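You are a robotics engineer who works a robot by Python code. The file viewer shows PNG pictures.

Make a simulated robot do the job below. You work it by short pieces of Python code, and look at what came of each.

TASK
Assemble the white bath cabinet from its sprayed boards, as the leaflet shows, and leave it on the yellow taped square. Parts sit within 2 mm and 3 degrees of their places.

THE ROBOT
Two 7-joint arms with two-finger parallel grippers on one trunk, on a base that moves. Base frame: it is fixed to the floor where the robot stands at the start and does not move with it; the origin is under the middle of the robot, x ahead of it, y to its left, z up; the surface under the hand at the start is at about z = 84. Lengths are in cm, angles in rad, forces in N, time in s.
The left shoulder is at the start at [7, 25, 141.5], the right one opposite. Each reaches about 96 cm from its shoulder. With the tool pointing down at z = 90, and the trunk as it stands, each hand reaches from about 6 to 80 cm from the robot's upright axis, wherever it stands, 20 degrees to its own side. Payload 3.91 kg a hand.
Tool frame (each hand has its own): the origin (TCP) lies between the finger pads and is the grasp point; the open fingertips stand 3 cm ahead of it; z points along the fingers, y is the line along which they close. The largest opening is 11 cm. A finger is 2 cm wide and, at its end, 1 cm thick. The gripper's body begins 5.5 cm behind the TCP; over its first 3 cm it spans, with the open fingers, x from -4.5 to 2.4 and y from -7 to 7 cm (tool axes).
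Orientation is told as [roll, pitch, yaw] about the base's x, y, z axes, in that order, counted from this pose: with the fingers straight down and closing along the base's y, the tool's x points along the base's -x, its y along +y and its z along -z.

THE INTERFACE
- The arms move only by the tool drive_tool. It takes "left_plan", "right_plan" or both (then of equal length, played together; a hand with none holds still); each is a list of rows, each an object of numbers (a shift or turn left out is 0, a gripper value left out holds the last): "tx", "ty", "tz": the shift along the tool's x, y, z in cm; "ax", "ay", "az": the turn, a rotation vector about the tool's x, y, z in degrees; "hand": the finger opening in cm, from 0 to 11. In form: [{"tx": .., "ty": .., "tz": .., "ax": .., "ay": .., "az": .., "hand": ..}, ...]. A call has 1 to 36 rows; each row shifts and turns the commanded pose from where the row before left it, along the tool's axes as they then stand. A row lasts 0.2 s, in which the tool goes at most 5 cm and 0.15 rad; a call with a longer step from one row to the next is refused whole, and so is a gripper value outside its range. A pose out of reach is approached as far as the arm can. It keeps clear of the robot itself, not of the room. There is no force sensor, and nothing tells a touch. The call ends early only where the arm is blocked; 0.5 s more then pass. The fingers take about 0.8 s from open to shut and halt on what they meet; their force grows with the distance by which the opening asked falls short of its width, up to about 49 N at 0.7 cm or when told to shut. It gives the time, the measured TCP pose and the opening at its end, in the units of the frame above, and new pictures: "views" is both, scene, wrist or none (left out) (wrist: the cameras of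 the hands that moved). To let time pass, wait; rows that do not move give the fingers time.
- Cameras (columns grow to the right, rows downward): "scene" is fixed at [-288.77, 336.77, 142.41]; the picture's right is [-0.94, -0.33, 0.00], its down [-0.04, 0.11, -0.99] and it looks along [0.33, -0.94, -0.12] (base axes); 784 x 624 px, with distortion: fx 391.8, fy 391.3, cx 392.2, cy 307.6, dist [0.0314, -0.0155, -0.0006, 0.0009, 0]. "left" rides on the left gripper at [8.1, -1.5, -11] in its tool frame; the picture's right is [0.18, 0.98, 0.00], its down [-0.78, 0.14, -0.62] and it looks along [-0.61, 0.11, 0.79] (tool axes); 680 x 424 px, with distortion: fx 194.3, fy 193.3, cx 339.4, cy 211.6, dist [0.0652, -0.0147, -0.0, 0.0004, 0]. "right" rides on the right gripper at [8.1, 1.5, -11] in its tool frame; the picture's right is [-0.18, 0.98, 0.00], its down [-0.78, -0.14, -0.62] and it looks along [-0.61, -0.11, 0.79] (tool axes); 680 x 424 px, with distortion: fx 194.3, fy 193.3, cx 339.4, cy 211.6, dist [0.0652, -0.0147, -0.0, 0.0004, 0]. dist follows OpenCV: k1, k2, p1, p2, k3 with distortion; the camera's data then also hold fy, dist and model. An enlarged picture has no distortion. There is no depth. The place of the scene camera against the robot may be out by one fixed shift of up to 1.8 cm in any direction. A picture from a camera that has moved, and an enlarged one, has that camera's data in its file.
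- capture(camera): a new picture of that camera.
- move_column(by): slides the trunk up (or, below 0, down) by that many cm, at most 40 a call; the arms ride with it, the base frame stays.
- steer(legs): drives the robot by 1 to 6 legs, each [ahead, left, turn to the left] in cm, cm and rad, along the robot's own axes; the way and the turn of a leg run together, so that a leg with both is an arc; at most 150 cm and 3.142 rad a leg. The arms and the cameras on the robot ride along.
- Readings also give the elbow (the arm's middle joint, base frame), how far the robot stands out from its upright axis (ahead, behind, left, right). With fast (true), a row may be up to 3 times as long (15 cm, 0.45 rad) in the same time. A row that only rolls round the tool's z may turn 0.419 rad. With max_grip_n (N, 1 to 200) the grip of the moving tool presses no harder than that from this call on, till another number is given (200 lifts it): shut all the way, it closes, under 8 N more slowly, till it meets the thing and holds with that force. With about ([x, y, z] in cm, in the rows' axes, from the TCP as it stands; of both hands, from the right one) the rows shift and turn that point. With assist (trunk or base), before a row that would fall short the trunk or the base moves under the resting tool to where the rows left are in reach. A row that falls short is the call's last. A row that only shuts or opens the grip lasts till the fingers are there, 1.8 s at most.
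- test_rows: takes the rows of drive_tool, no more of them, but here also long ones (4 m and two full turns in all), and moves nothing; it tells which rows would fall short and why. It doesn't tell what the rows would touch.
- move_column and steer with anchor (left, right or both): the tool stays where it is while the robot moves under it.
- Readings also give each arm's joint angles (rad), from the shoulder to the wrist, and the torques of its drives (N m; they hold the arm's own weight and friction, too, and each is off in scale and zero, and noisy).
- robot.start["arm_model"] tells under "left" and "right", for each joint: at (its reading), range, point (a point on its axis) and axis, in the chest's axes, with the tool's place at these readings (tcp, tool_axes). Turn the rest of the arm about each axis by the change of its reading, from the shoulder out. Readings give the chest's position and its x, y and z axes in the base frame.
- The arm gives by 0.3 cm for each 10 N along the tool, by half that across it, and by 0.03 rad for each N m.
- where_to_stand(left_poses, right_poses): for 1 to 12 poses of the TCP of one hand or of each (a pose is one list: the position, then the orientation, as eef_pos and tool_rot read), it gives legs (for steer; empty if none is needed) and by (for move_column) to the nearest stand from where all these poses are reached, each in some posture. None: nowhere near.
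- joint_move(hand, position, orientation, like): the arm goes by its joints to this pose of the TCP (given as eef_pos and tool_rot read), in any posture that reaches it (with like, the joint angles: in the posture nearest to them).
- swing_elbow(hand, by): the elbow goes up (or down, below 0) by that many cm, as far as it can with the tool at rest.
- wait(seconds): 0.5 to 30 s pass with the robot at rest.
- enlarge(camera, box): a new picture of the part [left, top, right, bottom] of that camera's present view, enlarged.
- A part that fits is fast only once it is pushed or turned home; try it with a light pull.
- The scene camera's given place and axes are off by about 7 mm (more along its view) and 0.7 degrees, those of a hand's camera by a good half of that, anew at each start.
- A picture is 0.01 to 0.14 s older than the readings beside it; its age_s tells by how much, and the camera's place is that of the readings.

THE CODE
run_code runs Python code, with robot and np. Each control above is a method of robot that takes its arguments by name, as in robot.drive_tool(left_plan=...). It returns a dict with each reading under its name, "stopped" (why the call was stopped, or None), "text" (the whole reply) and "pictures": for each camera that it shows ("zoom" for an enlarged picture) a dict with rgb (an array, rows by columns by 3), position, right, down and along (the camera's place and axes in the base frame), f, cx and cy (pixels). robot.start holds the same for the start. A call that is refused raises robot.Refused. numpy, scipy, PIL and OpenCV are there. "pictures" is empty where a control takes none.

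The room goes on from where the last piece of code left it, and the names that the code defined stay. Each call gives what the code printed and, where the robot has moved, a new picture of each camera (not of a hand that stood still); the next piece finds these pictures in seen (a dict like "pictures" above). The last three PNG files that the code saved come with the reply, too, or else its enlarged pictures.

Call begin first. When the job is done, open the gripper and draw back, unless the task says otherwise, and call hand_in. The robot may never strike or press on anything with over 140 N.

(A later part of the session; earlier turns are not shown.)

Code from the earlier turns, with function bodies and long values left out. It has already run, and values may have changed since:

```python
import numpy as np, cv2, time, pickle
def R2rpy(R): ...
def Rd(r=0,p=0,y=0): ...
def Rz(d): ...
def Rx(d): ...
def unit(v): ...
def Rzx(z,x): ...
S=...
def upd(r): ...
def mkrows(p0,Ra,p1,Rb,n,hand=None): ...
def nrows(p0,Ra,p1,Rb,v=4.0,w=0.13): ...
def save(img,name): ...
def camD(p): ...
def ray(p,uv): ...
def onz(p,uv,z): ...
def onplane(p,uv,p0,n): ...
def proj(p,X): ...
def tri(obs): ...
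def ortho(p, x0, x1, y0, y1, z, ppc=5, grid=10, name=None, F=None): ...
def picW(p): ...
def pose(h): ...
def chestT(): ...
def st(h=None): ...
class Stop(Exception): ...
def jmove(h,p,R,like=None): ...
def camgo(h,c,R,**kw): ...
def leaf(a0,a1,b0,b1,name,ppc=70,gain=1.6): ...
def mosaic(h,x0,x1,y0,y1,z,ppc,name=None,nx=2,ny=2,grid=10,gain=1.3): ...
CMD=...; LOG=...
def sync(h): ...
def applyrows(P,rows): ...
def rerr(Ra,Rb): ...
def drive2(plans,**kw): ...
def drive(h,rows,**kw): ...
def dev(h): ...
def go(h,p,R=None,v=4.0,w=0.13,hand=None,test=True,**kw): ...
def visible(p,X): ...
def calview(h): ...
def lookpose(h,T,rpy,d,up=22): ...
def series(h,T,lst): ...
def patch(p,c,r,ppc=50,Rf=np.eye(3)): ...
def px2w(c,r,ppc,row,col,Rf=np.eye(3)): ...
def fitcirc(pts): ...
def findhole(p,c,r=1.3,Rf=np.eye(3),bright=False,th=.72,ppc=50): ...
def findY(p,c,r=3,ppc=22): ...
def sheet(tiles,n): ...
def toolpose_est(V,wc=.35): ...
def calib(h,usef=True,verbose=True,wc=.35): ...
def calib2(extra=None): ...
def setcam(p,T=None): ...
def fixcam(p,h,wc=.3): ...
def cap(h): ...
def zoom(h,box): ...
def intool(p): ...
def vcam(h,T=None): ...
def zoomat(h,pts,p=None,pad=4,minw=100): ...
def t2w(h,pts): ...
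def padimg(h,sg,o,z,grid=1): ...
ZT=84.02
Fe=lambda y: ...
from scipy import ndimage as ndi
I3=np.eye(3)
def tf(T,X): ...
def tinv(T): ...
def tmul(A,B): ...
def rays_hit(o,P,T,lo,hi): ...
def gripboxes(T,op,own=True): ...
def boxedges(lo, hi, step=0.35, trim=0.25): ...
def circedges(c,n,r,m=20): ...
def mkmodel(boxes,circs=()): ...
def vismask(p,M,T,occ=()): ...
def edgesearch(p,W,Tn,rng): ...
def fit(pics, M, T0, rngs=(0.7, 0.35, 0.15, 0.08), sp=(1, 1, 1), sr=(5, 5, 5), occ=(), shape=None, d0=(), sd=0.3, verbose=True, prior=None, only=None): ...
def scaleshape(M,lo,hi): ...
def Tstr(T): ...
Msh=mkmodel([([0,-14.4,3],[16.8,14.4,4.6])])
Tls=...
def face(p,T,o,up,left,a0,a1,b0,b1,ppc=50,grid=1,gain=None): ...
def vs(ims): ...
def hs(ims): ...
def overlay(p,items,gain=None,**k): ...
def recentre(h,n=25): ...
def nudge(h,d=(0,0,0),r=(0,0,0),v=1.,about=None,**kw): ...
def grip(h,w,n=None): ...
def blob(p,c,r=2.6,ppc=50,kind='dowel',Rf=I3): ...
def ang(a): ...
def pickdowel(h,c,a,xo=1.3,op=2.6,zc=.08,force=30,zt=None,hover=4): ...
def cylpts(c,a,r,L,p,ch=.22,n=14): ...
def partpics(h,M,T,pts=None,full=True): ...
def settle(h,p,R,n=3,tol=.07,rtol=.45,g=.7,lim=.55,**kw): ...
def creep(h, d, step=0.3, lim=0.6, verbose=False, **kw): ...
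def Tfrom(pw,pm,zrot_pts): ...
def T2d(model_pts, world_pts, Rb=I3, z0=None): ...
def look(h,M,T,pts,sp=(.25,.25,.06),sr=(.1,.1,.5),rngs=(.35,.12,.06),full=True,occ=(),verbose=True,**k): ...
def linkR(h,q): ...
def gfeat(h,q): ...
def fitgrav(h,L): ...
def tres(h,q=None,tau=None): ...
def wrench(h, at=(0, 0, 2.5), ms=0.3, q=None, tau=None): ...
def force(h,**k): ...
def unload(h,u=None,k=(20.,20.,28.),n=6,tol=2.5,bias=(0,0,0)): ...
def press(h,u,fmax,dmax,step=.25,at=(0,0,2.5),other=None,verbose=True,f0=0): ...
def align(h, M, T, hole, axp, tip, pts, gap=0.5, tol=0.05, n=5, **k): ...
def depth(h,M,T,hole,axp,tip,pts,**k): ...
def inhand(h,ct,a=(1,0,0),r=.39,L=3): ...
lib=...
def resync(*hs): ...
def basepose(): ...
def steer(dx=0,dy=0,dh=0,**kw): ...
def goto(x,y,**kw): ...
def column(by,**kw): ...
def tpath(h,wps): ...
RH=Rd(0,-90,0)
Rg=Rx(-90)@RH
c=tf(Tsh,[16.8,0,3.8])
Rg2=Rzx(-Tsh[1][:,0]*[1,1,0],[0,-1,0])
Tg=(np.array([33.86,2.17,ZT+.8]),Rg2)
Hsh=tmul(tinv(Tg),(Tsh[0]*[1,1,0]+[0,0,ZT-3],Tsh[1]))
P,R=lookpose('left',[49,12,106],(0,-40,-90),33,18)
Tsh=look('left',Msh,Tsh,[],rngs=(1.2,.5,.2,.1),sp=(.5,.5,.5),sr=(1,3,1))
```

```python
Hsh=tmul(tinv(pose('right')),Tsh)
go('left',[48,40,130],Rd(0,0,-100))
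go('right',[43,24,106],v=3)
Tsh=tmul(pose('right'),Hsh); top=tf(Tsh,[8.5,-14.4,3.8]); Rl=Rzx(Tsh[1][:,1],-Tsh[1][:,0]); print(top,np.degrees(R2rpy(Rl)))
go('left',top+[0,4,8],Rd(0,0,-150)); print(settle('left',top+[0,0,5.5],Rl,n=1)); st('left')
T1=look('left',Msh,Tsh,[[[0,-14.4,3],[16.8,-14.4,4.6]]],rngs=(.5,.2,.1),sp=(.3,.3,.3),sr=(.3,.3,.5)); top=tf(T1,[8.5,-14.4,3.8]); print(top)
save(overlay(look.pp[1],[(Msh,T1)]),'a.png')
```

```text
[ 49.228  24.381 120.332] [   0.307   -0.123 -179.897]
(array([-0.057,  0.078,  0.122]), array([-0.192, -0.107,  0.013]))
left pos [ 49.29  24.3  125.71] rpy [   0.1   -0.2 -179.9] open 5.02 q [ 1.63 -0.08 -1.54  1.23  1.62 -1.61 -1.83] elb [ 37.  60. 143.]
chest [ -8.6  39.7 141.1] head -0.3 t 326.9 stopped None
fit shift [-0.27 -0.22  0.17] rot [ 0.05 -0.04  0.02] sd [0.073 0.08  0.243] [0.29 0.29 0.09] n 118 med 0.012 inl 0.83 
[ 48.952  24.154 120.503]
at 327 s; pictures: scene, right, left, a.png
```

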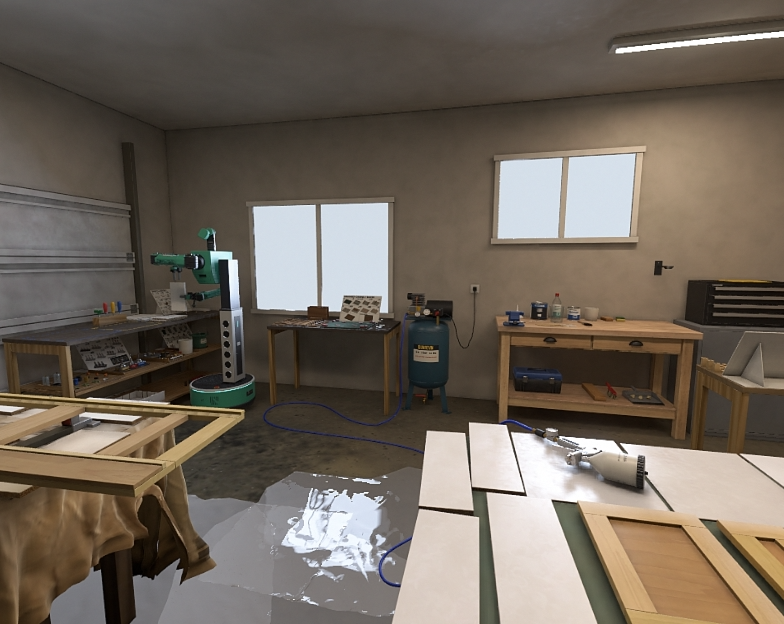

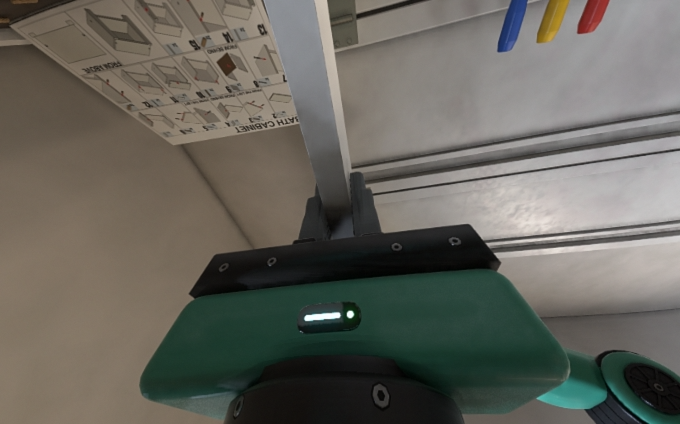

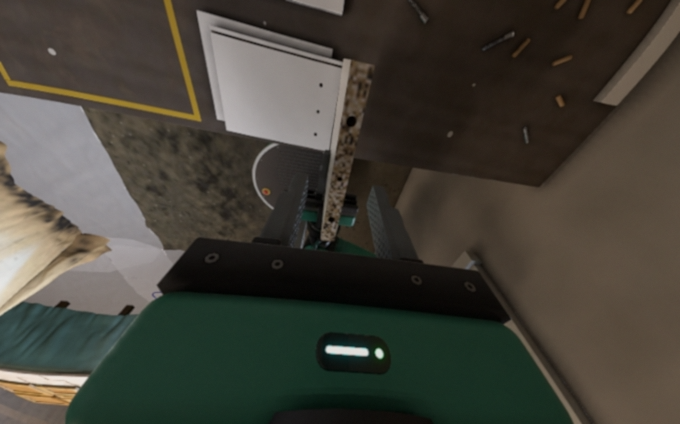

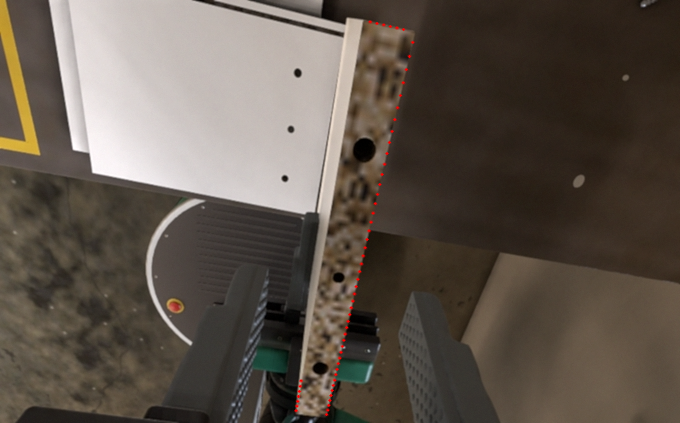

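```python
P=np.array([49.05,24.2,120.4-5.0]); print(settle('left',P,Rl,v=1.5),force('left'))
print(grip('left',0,200),force('left'),force('right'))
Hl=tmul(tinv(pose('left')),T1)
grip('right',5); print(force('left'))
nudge('right',[-9,0,0],v=2.5); go('right',[33,3,104],v=3)
go('right',[42,2,104],Rd(0,-20,60),hand=11)
nudge('left',[0,0,3],v=2)
go('left',[48,30,118.5],Rd(0,0,-90),w=.1); go('left',[47.4,29,118.5],Rd(0,0,-1.15),w=.1); st()
P,R=lookpose('right',[47.4,28.9,89],(0,-35,95),24,18); print(P); go('right',P,R)
Tsh=tmul(pose('left'),Hl); print(Tstr(Tsh))
```

```text
(array([ 0.027, -0.013, -0.06 ]), array([-0.192,  0.008,  0.013])) [-0.   0.5 -1.1]
1.59 [ 1.  -0.5 -0. ] [-2.2  0.   5.5]
[ 0.3 -0.1  4.5]
left pos [ 47.33  28.92 118.29] rpy [ 0.  -0.3 -0.9] open 1.59 q [ 1.49  0.06 -1.6   1.43  1.49 -1.53  1.36] elb [ 38.  65. 139.]
right pos [ 41.92   2.07 103.85] rpy [  0.1 -19.8  60. ] open 10.98 q [ 1.36  1.25 -1.87  1.87  1.51 -0.8  -0.47] elb [ 11. -23. 139.]
chest [ -8.8  39.7 142.6] head -0.3 t 346.9 stopped None
[48.011 22.302 98.45 ]
[ 39.03  25.3  109.36] [-89.74   0.21  -1.  ]
at 349 s; pictures: scene, right, left
```

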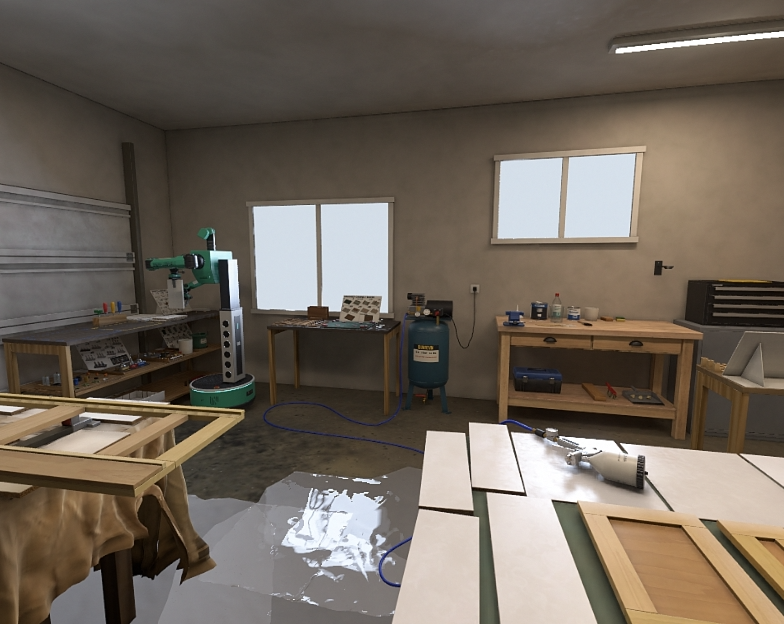

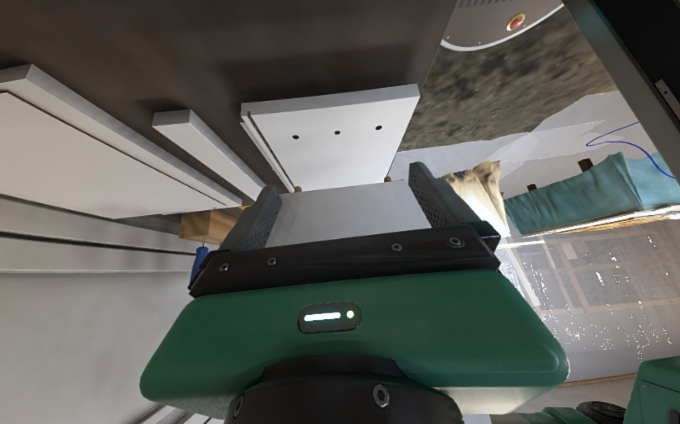

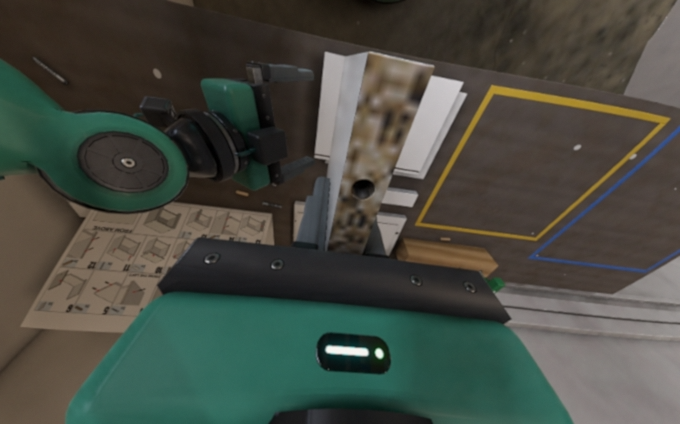

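```python
lib = r'''
def moveheld(h,Tcur,Tdes,g=1.,v=1.5,rot=True,**kw):
    # shift the commanded pose so that a held part goes from Tcur to Tdes
    P,R=pose(h); D=tmul(Tdes,tinv(Tcur)); P2=tf(D,P); r=np.degrees(rerr(D[1],I3))
    return nudge(h,(P2-P)*g,r*g if rot else (0,0,0),v=v,**kw)
def shifted(T,d): return (T[0]+T[1]@np.array(d,float),T[1])
def relerr(Ta,Tb,pts):
    # points of a, seen in b's frame, less their nominal place
    return (tf(tinv(Tb),tf(Ta,pts))-np.array(pts)).round(2), np.degrees(Tb[1].T@rerr(Ta[1],Tb[1])).round(2)
'''
open('lib19.py','w').write(lib); exec(lib)
Mls=mkmodel([([0,14.4,0],[18,16,24.4])],[([x,14.4,3.8],[0,-1,0],r) for x,r in((3.5,.4),(8.5,.37),(13.5,.4))])
nudge('right',[0,-2.5,0],v=1.5)
Tls=look('right',Mls,Tls,[[[-.5,16,0],[18.5,14.4,5]]],sp=(.2,.2,.05),sr=(.1,.1,.3)); print(Tstr(Tls))
moveheld('left',Tsh,shifted(Tls,[0,-2.2,0]))
Tsh=tmul(pose('left'),Hl)
pts=[[[-.5,16,0],[18.5,11,4]]]
Tsh=look('right',Msh,Tsh,pts,rngs=(.6,.25,.1,.06),sp=(.4,.4,.3),sr=(.4,.5,.5)); z=look.pp[1]
Tls=fit(look.pp,Mls,Tls,rngs=(.2,.1,.06),sp=(.2,.2,.05),sr=(.1,.1,.3),occ=[(Tsh,*Msh['boxes'][0])])
DT=[[3.5,15.4,3.8],[13.5,15.4,3.8]]
print(relerr(Tsh,Tls,DT),force('left'))
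save(overlay(z,[(Msh,Tsh),(Mls,Tls)]+[cylpts(tf(Tsh,[x,13.9,3.8]),Tsh[1][:,1],.39,3,z) for x in(3.5,13.5)],s=1.7,flip=True),'a.png')
```

```text
fit shift [ 0.07 -0.03  0.07] rot [-0.05  0.04 -0.02] sd [0.006 0.012 0.01 ] [0.07 0.05 0.06] n 523 med 0.026 inl 0.63 
[ 38.89  25.19 101.7 ] [-90.06   0.03  -1.16]
fit shift [-0.06  0.02 -0.13] rot [-0.01 -0.11  0.06] sd [0.075 0.102 0.034] [0.38 0.25 0.38] n 113 med 0.015 inl 0.78 
fit shift [-0.01 -0.02  0.02] rot [ 0.01 -0.01  0.09] sd [0.011 0.013 0.015] [0.08 0.08 0.1 ] n 380 med 0.024 inl 0.66 
(array([[-0.08, -1.99,  0.11],
       [-0.08, -1.97,  0.14]]), array([ 0.3 , -0.14,  0.08])) [ 0.5 -0.4  4. ]
at 351 s; pictures: scene, right, left, a.png
```

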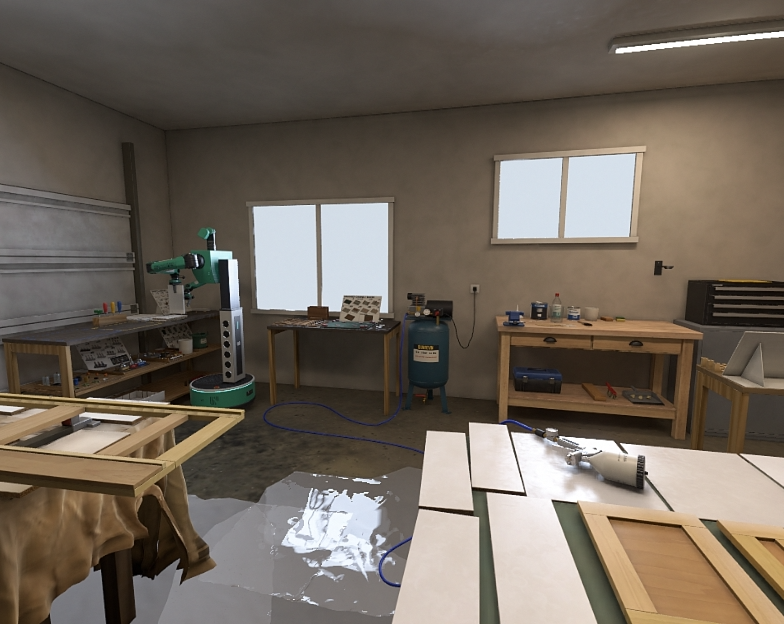

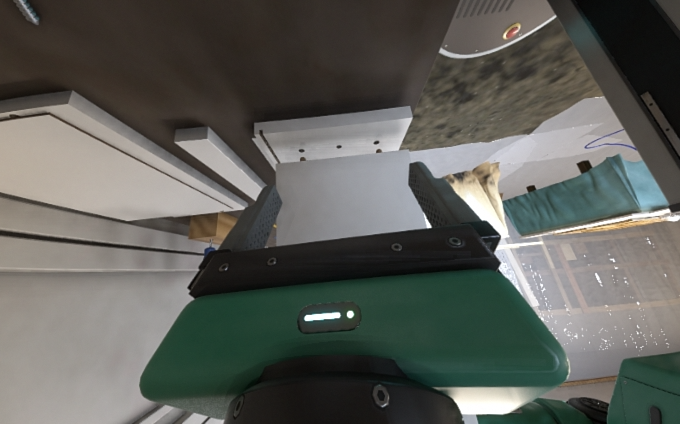

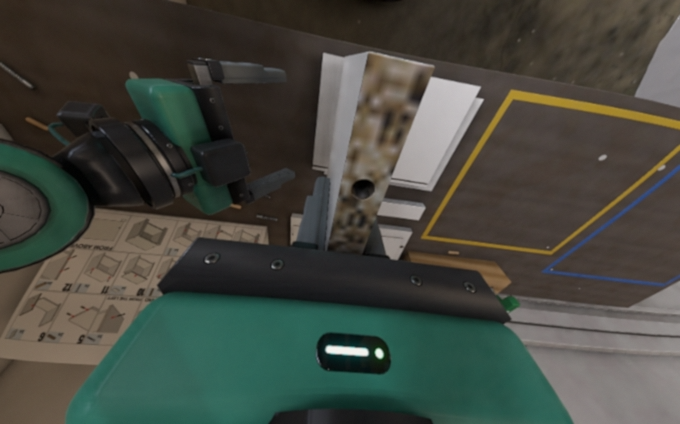

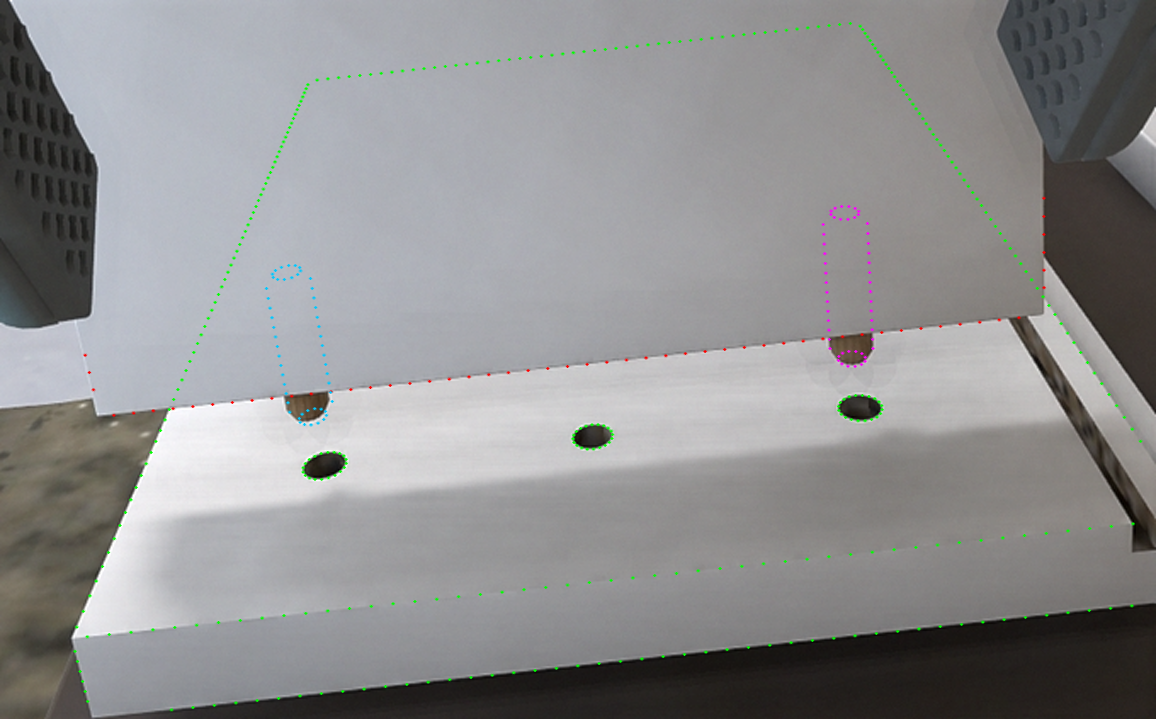

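```python
lib = r'''
def addcyls(M,cyls,cam):
    # cyls: (base point, axis, length, radius) in part frame; cam in part frame
    M=dict(M); P=[];Tn=[];A=[]
    for b,a,L,r in cyls:
        b=np.array(b,float); a=unit(a); d=b-cam; dn=unit(d); d=d-a*(d@a); D=np.linalg.norm(d); d/=D; s=np.cross(a,d)
        for sg in(1,-1):
            for t in np.arange(.1,L-.22,.05): P.append(b+a*t-d*r*r/D+sg*s*r); Tn.append(a); A.append(-dn)
            for t in(.3,.5,.7): P.append(b+a*(L-.2+.2*t)+sg*s*(r-.14*t)); Tn.append(unit(a*.2-sg*s*.14)); A.append(-dn)
        sgn=np.sign(dn@a)     # looking along a: near rim is the outline; against a: far rim
        for th in np.radians(np.linspace(-50,50,9)):
            u=-sgn*d*np.cos(th)+s*np.sin(th); P.append(b+a*L+u*(r-.14)); Tn.append(np.cross(a,u)); A.append(-dn)
    n=len(P); M['P']=np.vstack([M['P'],P]); M['Tn']=np.vstack([M['Tn'],Tn]); M['A']=np.vstack([M['A'],A]); M['B']=np.vstack([M['B'],A]); M['id']=np.r_[M['id'],np.full(n,99)]
    return M
def vismask(p,M,T,occ=()):
    W=tf(T,M['P']); d=p['position']-W; d/=np.linalg.norm(d,axis=1)[:,None]
    a=((M['A']@T[1].T)*d).sum(1); b=((M['B']@T[1].T)*d).sum(1); g=GRAZ[0]
    m=(np.maximum(a,b)>g)&~((np.minimum(a,b)>.002)&(np.minimum(a,b)<g))
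    uv=proj(p,W); H,Wd=p['rgb'].shape[:2]; m&=(uv[:,0]>4)&(uv[:,0]<Wd-5)&(uv[:,1]>4)&(uv[:,1]<H-5)
    O=list(occ)+[(T,np.array(lo)+.02,np.array(hi)-.02) for lo,hi in M['boxes']]
    if 'T' in p: O+=gripboxes(p['T'],p['op'])
    if 'other' in p: O+=gripboxes(*p['other'],own=False)
    for o in O: m&=~rays_hit(p['position'],W,*o)
    return m
GRAZ=[.012]
def occs(M,T): return [(T,lo,hi) for lo,hi in M['boxes']]
def campart(h,T): return tf(tinv(T),vcam(h)['position'])
'''
open('lib20.py','w').write(lib); exec(lib)
CY=[([x,14.4,3.8],[0,1,0],1.0,.39) for x in(3.5,13.5)]
# in-hand pose from the holding hand's own camera
Tsh=tmul(pose('left'),Hl)
Msh2=mkmodel(Msh['boxes'],[([x,-14.4,3.8],[0,-1,0],r) for x,r in((3.5,.4),(8.5,.25),(13.5,.4))])
T1=look('left',Msh2,Tsh,[[[0,-14.4,3],[3.5,-14.4,4.6],[0,14.4,3],[16.8,14.4,3]]],rngs=(.3,.15,.06),sp=(.3,.3,.3),sr=(.3,.3,.3))
Hl=tmul(tinv(look.Tt),T1); print(Tstr(Hl)); i0=overlay(look.pp[1],[(Msh2,T1)])
def both():
    global Tsh,Tls
    pp=partpics('right',Mls,Tls,[[[2,15,1.5],[15,12.5,4]]]); Tsh=tmul(pose('left'),Hl)
    Tls=fit(pp,Mls,Tls,rngs=(.2,.1,.05),sp=(.15,.15,.05),sr=(.1,.1,.3),occ=occs(Msh,Tsh),verbose=False); i=fit.last['inl']
    M=addcyls(Msh,CY,campart('right',Tsh))
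    Tsh=fit(pp,M,Tsh,rngs=(.25,.1,.05),sp=(.2,.2,.07),sr=(.15,.15,.15),occ=occs(Mls,Tls),verbose=False)
    e=relerr(Tsh,Tls,DT); print(e[0].ravel(),e[1],'inl %.2f %.2f'%(i,fit.last['inl']),fit.last['x'][:3].round(2),fit.last['sd'][:3].round(2),force('left'))
    both.im=overlay(pp[1],[(M,Tsh),(Mls,Tls)],s=1.5,flip=True,occ=occs(Msh,Tsh)); return e[0]
e=both()
for i in range(4):
    m=e.mean(0); d=-(m-[0,-1.35,0])
    if abs(d[[0,2]]).max()<.05 and abs(d[1])<.15: break
    nudge('left',Tls[1]@d*.85); e=both()
save(vs([i0,both.im]),'a.png')
```

```text
fit shift [-0.07  0.02 -0.27] rot [-0.2  -0.29 -0.06] sd [0.004 0.009 0.015] [0.02 0.02 0.09] n 365 med 0.011 inl 0.80 
[ 8.41 -3.78  9.53] [ 90.05   0.09 179.95]
[-0.11 -2.05  0.01 -0.11 -2.05  0.01] [ 0.09  0.   -0.01] inl 0.55 0.69 [-0.08 -0.04  0.22] [0.02 0.04 0.01] [ 0.5 -0.4  4. ]
[ 0.03 -1.39  0.    0.03 -1.39 -0.  ] [ 0.03  0.02 -0.02] inl 0.53 0.68 [-0.01 -0.02  0.22] [0.02 0.04 0.02] [-0.8  0.1  4.6]
at 351 s; pictures: scene, left, a.png
```

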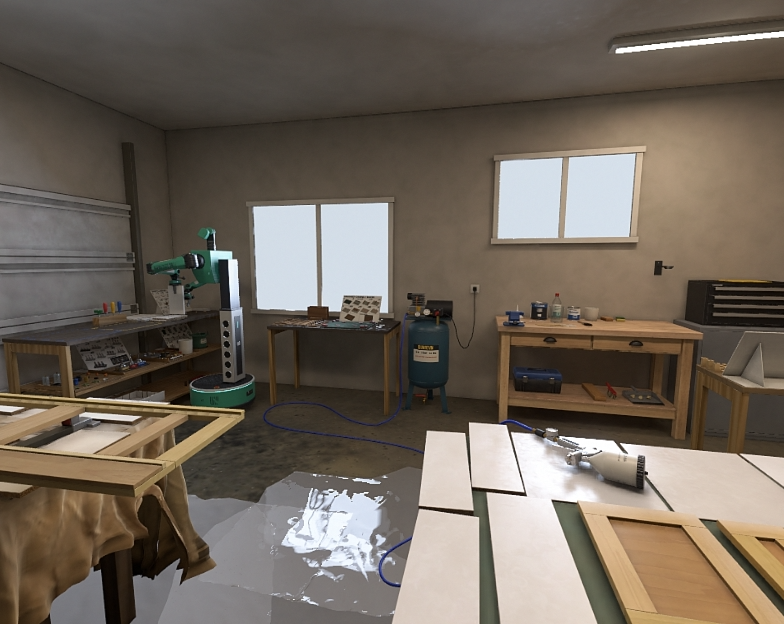

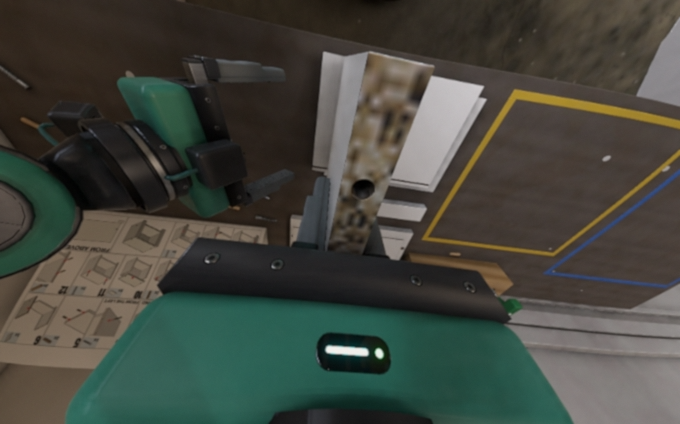

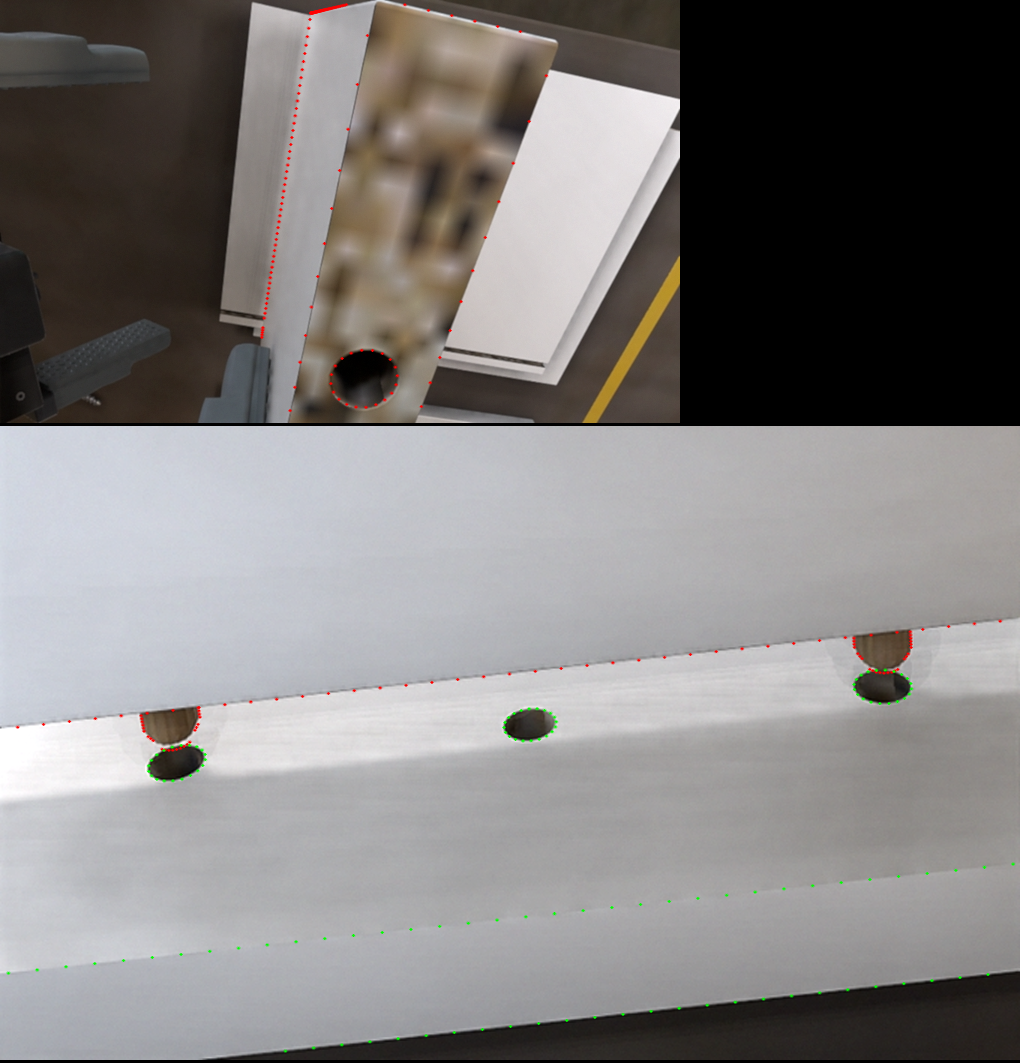

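```python
p0=pose('left')[0]
for i in range(14):
    nudge('left',[0,0,-.25]); F=force('left',at=(0,0,24)); print(i,(pose('left')[0]-p0).round(2),F, S['left_opening'])
    if F[2]<-50 or np.hypot(F[0],F[1])>12: break
z=zoomat('right',tf(Tls,[[-.5,15,1.5],[18,12.5,4]])); save(overlay(z,[(Msh,Tls)],s=1.5,flip=True),'a.png')
```

```text
0 [-0.06 -0.01  0.04] [ 0.3 -0.1  4.4] 1.59
1 [-0.07 -0.   -0.48] [0.5 0.3 4.3] 1.59
2 [ 0.04 -0.02 -0.54] [-0.5  0.2  4.7] 1.59
3 [-0.21  0.07 -0.78] [ 0.2 -0.5 -1.9] 1.59
4 [-0.06  0.11 -0.73] [-0.2 -0.5 -3.9] 1.59
5 [-0.12  0.16 -0.82] [ 0.3 -0.6 -8.8] 1.59
6 [-0.21  0.04 -0.85] [  0.7  -1.2 -12.6] 1.59
7 [-0.17  0.09 -1.01] [  0.6  -1.3 -15.3] 1.59
8 [-0.16  0.1  -1.15] [  0.4  -1.7 -20. ] 1.59
9 [-0.13  0.06 -1.22] [  1.3  -1.  -23.7] 1.59
10 [-0.1  -0.06 -1.25] [  0.8  -1.6 -27.1] 1.59
11 [-0.07  0.04 -1.35] [  1.1  -1.9 -30.8] 1.59
12 [-0.07  0.05 -1.35] [  0.8  -2.7 -37.2] 1.59
13 [-0.07  0.04 -1.35] [  1.   -3.1 -41.9] 1.59
at 358 s; pictures: scene, left, a.png
```

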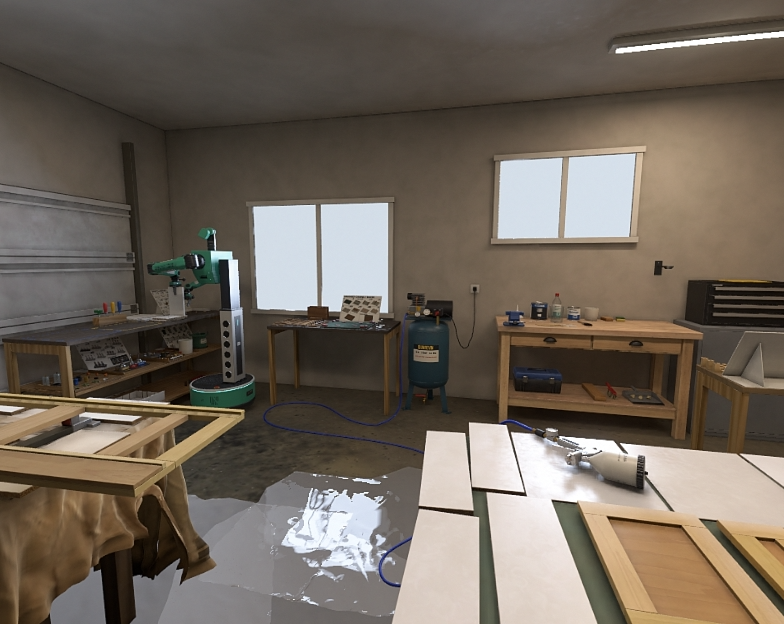

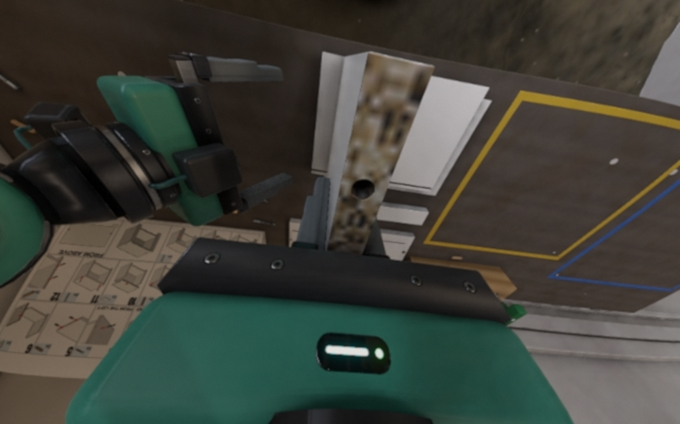

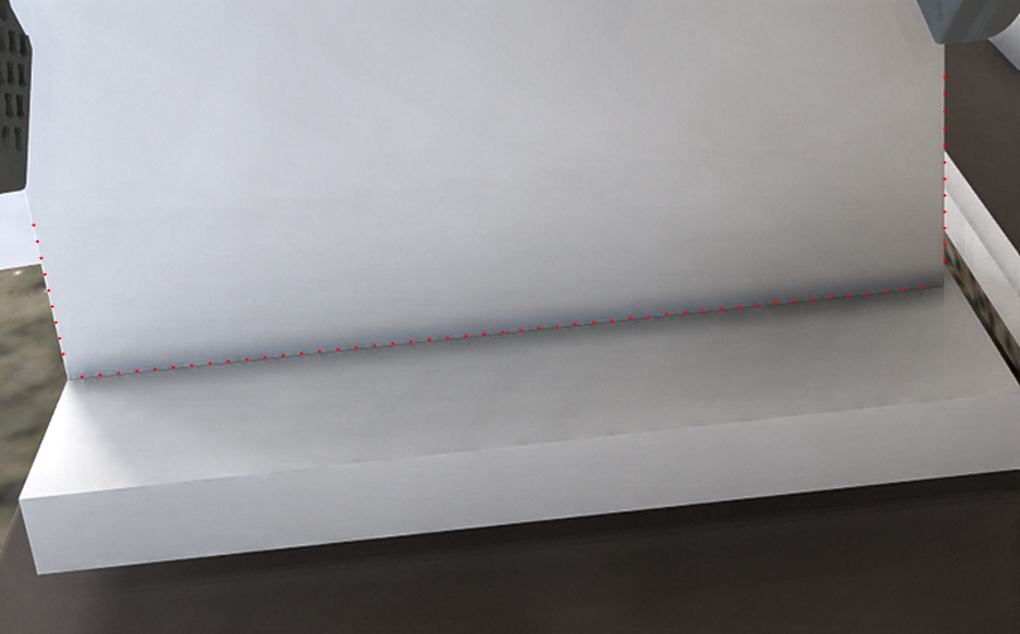

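```python
o=press('left',[0,0,-1],56,1.5,.25,at=(0,0,24))
nudge('left',[0,0,2.2],v=.6); print(force('left',at=(0,0,24)))
print(unload('left',[0,0,1],k=(20,20,20)))
Hl=tmul(tinv(pose('left')),Tls)
nudge('right',[0,-6,3],v=3)
nudge('left',[0,0,2],v=.5); print(wrench('left',at=(0,0,0),ms=2),dev('left'))
ML=mkmodel([([0,14.4,0],[18,16,24.4]),([0,-14.4,3],[16.8,14.4,4.6])])
TC=look('right',ML,tmul(pose('left'),Hl),[[[-.5,18,0],[18.5,8,4]]],rngs=(.6,.25,.1,.06),sp=(.4,.4,.3),sr=(1,.5,.5)); print(Tstr(TC))
save(overlay(look.pp[1],[(ML,TC)],s=1.3,flip=True),'a.png')
```

```text
press 0.00:46 0.00:50 0.00:56 0.01:62
[  1.3  -1.2 -10.9]
[-0.1 -0.4  1.4]
(array([0.373, 1.337, 9.645]), array([-0.068,  0.128,  0.043])) (array([ 0.028, -0.07 ,  0.08 ]), array([ 0.033, -0.048,  0.114]))
fit shift [ 0.13  0.15 -0.21] rot [-0.28  0.09 -0.09] sd [0.007 0.025 0.025] [0.21 0.08 0.12] n 355 med 0.023 inl 0.58 
POOR FIT
Traceback (most recent call last):
  File "code54", line 8, in <module>
    TC=look('right',ML,tmul(pose('left'),Hl),[[[-.5,18,0],[18.5,8,4]]],rngs=(.6,.25,.1,.06),sp=(.4,.4,.3),sr=(1,.5,.5)); print(Tstr(TC))
Stop: fit
at 363 s; pictures: scene, right, left, 824_zoom.png
```

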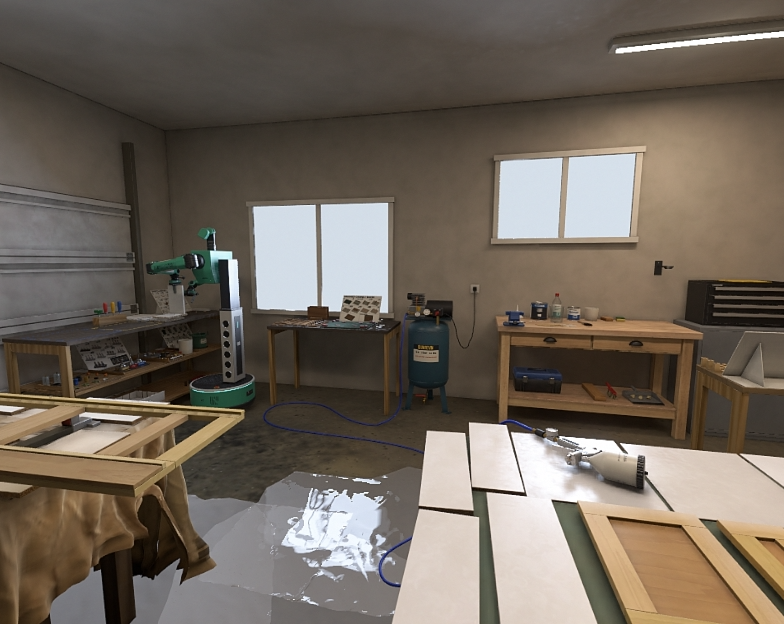

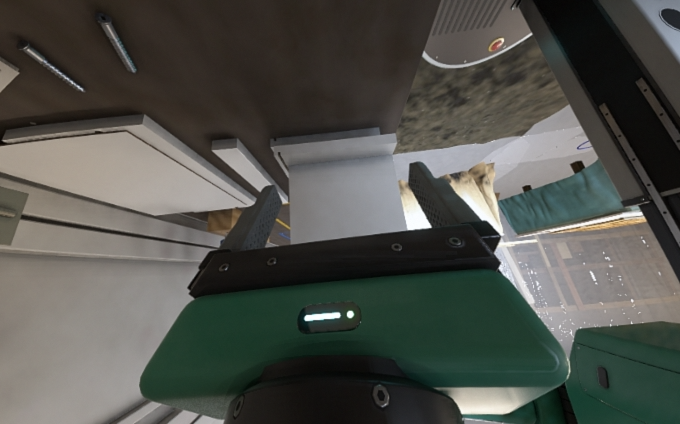

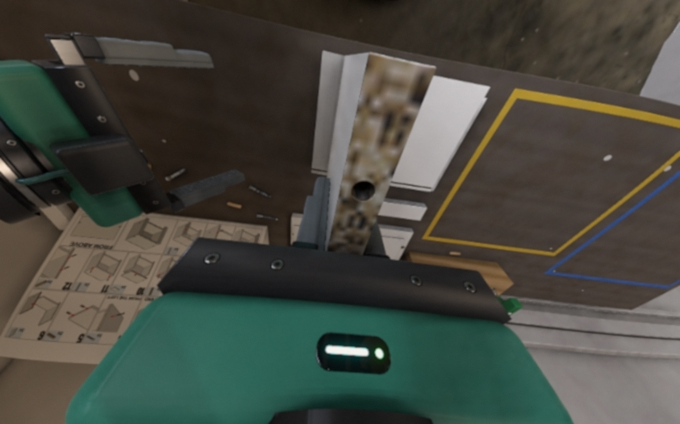

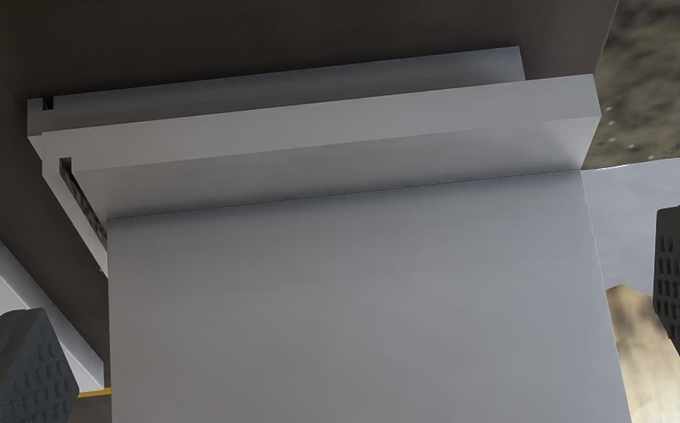

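```python
src=open('lib8.py').read().replace("inl=(abs(e)<.04).mean()","inl=((abs(e)<.04)|(abs(np.concatenate(raw(x)))<.7)).mean()")
open('lib8.py','w').write(src)
exec(src[src.index('def fit('):src.index('def overlay')])
lib = r'''
def setdown(h,fw,step=.25,dmax=4,at=(0,0,10),extra=2):
    # lower until the load fw is taken off the hand
    for i in range(int(dmax/step)):
        nudge(h,[0,0,-step]); F=force(h,at=at)
        if F[2]<-extra: break
    print('setdown',i,F,pose(h)[0].round(2)); return F
'''
open('lib21.py','w').write(lib); exec(lib)
Hl=tmul(tinv(pose('left')),look.T)
nudge('left',[0,0,2],v=1)
Tdes=(np.array([50,62,ZT+16]),Rx(-90))
P,R=tmul(Tdes,tinv(Hl)); go('left',[P[0],P[1],CMD['left'][0][2]],R,v=2.5); print(settle('left',P+[0,0,.6],R,v=1.5))
setdown('left',9.6); TC=tmul(pose('left'),Hl); print(Tstr(TC))
grip('left',6); nudge('left',[0,0,11],v=2.5); go('left',[56,85,122],Rd(0,0,-20),hand=11)
go('right',[58,8,100],Rd(0,0,30),hand=3)
go('right',[64,11,97],Rd(0,0,60))
SC={1:(66.3,13),2:(73.8,14.3),3:(65,-4),4:(50,-22.5)}
z=zoomat('right',[[*SC[1],ZT+.4]]); save(hs([overlay(z,[]),face(z,(np.array([*SC[1],ZT+.42]),I3),[0,0,0],[1,0,0],[0,1,0],-3,3,-3.5,3.5,90,1)]),'a.png')
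```

```text
(array([0.016, 0.021, 0.076]), array([-0.122,  0.026,  0.066]))
setdown 4 [-1.6 -1.  -5. ] [ 58.3   65.68 109.3 ]
[50.04 62.09 99.92] [-89.99  -0.03  -0.12]
at 384 s; pictures: scene, right, left, a.png
```

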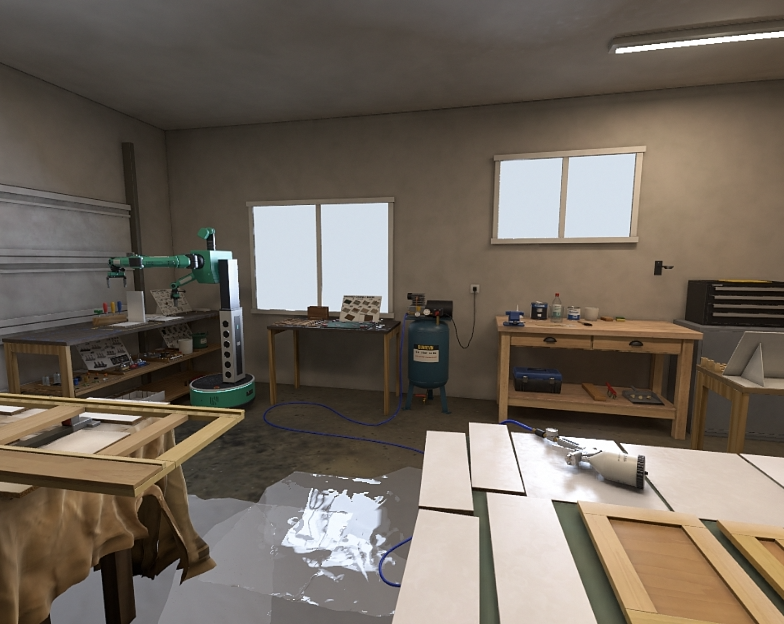

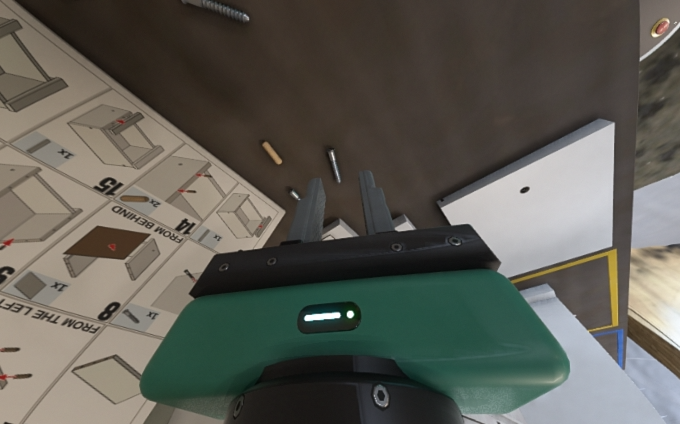

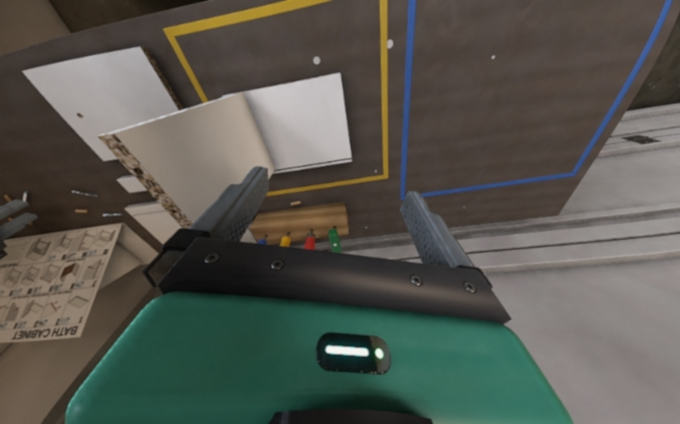

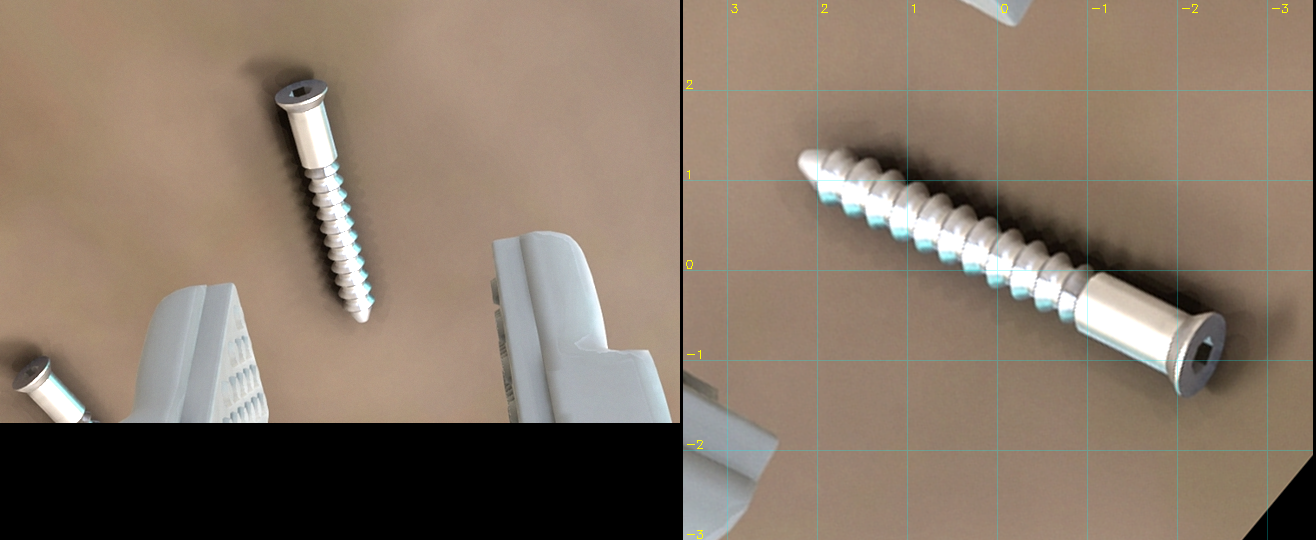

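```python
lib = r'''
def findscrew(p,c,r=3.6,ppc=40):
    c=np.array([c[0],c[1],ZT+.42]); im=patch(p,c,r,ppc); f=cv2.GaussianBlur(im.astype(np.float32),(0,0),1)+2; ok=im.sum(2)>0
    rat=f[...,2]/f[...,0]; br=f.mean(2); m=((rat>np.median(rat[ok])+.12)&(br>.5*np.median(br[ok]))|(br>1.4*np.median(br[ok])))&ok
    m=ndi.binary_opening(ndi.binary_fill_holes(ndi.binary_closing(m,iterations=3)),iterations=2); lab,n=ndi.label(m); best=None
    for i in range(1,n+1):
        mm=lab==i; A=mm.sum()/ppc**2
        if A<1.5 or A>5: continue
        d=np.linalg.norm(np.array(ndi.center_of_mass(mm))-r*ppc)
        if best is None or d<best[0]: best=(d,mm)
    im=np.clip(im*(110/np.median(br[ok])),0,255).astype(np.uint8)
    if best is None: return None,hs([im,np.dstack([m*255]*3).astype(np.uint8)])
    P=np.argwhere(best[1]).astype(float); c0=P.mean(0); u=np.linalg.svd(P-c0,full_matrices=False)[2]
    a=(P-c0)@u[0]; b=(P-c0)@u[1]; w=lambda s:np.ptp(b[s])
    if w(a>a.max()-.45*ppc)>w(a<a.min()+.45*ppc): u=-u; a=-a
    tip=c0+u[0]*a.max(); head=c0+u[0]*a.min()
    cv2.line(im,(int(tip[1]),int(tip[0])),(int(head[1]),int(head[0])),(255,0,0),1); cv2.circle(im,(int(tip[1]),int(tip[0])),4,(0,255,0),1)
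    T=px2w(c,r,ppc,*tip); Hd=px2w(c,r,ppc,*head)
    return dict(tip=T,head=Hd,c=(T+Hd)/2,a=unit(T-Hd),L=np.linalg.norm(T-Hd)),im
def pickat(h,P,R,op=2.6,force_n=200,hover=4):
    go(h,P+[0,0,hover],R,hand=op); settle(h,P+[0,0,.6],R,n=2,v=1.5); nudge(h,P-pose(h)[0],v=.4); F=force(h)
    o=grip(h,0,force_n); print('picked',o,F,(pose(h)[0]-P).round(2)); nudge(h,[0,0,1.5],v=.7); return o
def placeat(h,P,R,op=2.4,hover=4):
    go(h,P+[0,0,hover],R); settle(h,P+[0,0,.6],R,n=1,v=1.5); nudge(h,P-pose(h)[0],v=.4); grip(h,op); nudge(h,[0,0,4],v=1.5)
'''
open('lib22.py','w').write(lib); exec(lib)
s1,im=findscrew(z,SC[1]); print(s1)
nudge('right',[0,0,4]); goto(0,46)
go('right',[70,12,97],Rd(0,0,75))
z=zoomat('right',[[*SC[2],ZT+.4]]); s2,im2=findscrew(z,SC[2]); print(s2)
save(hs([im,im2]),'a.png')
```

```text
{'tip': array([67.488, 15.237, 84.44 ]), 'head': array([65.207, 10.59 , 84.44 ]), 'c': array([66.347, 12.914, 84.44 ]), 'a': array([0.441, 0.898, 0.   ]), 'L': np.float64(5.175854521158545)}
base [-0.172 46.106 -0.004] None
{'tip': array([74.222, 16.673, 84.44 ]), 'head': array([73.62, 11.62, 84.44]), 'c': array([73.921, 14.147, 84.44 ]), 'a': array([0.118, 0.993, 0.   ]), 'L': np.float64(5.089103250474185)}
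at 388 s; pictures: scene, right, left, a.png
```

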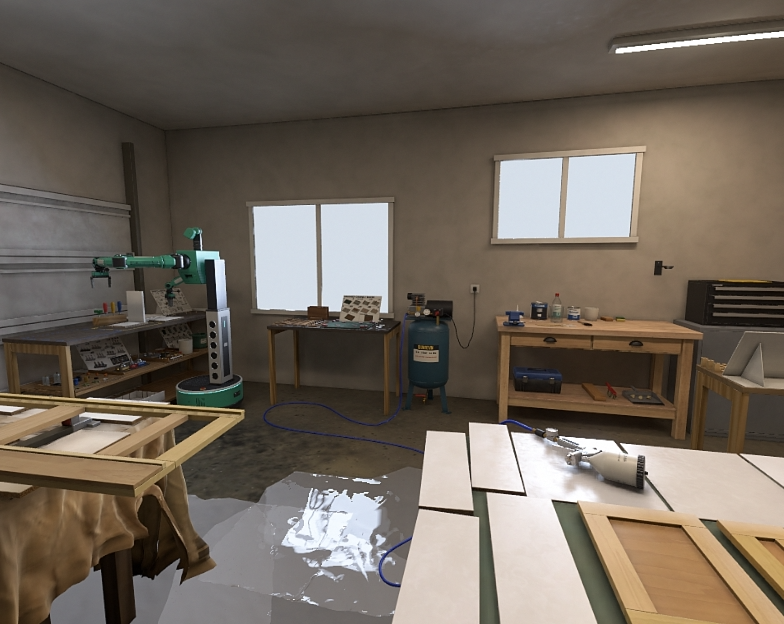

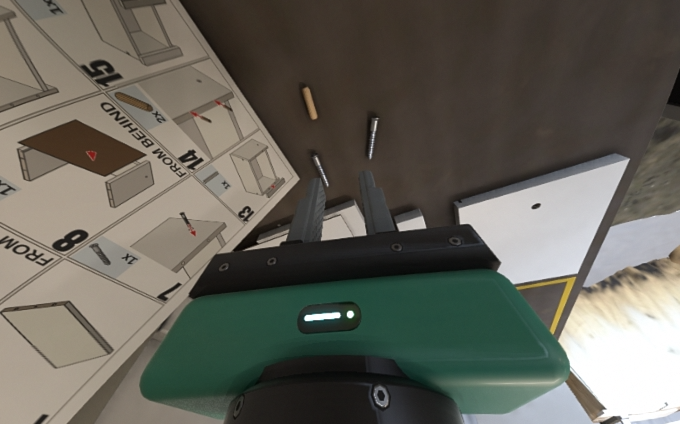

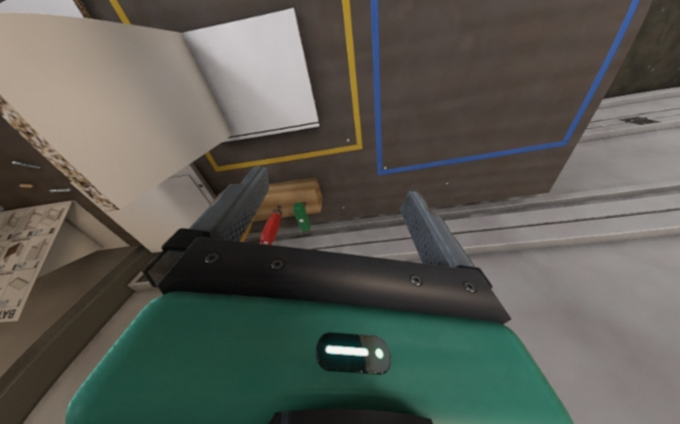

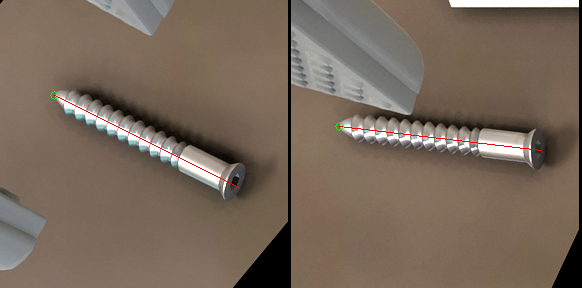

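```python
R=Rzx([0,0,-1],-s1['a']); P=s1['c'].copy(); P[2]=ZT+3.05
pickat('right',P,R,force_n=30)
go('left',[55,100,122],Rd(0,0,-20))
nudge('right',[0,0,8],v=3); go('right',[40,40,98],Rd(0,0,80))
print(tpath('right',[([40,76,96],None),([42.5,78,87.1],None)]))
go('right',[40,60,97]); st('right')
go('right',[41,77,95]); st('right')
placeat('right',np.array([42.5,78,ZT+3.1]),CMD['right'][1])
go('right',[40,76,97]); z=zoomat('right',[[42.5,78,ZT+.4]]); s1,im=findscrew(z,[42.5,78]); print(s1)
go('right',[38,40,100],Rd(0,0,30)); save(im,'a.png')
```

```text
picked 0.6 [ 0.4 -0.6 -0. ] [-0.18  0.06 -0.03]
right hand would fall short: row 2, 3 (row 2: the arm would meet the robot's body; short by 2.9 cm and 0.0 rad; no clear posture reaches the last pose from here; it does with the base 0.0 cm ahead and 10.0 to the left; it does with the tool turned by [0.524, -0.035, 0.0] rad about the base axes; with assist the robot looks for a place from which the rows are in reach)
right pos [40.08 59.89 97.26] rpy [-0.1  0.1 80. ] open 0.6 q [ 1.27 -0.06 -1.94  1.6   1.23 -1.25  0.38] elb [ 45.  25. 129.]
chest [  0.6  46.4 141.2] head -0.2 t 402.8 stopped None
right hand would fall short: row 4, 5 (row 4: the arm would meet the robot's body; short by 0.6 cm and 0.0 rad; no clear posture reaches the last pose from here; it does with the base 7.1 cm ahead and 7.1 to the left; it does with the tool turned by [0.262, -0.017, 0.0] rad about the base axes; with assist the robot looks for a place from which the rows are in reach)
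Traceback (most recent call last):
  File "code57", line 7, in <module>
    go('right',[41,77,95]); st('right')
    ~~^^^^^^^^^^^^^^^^^^^^
Stop: reach
at 403 s; pictures: scene, right, left
```

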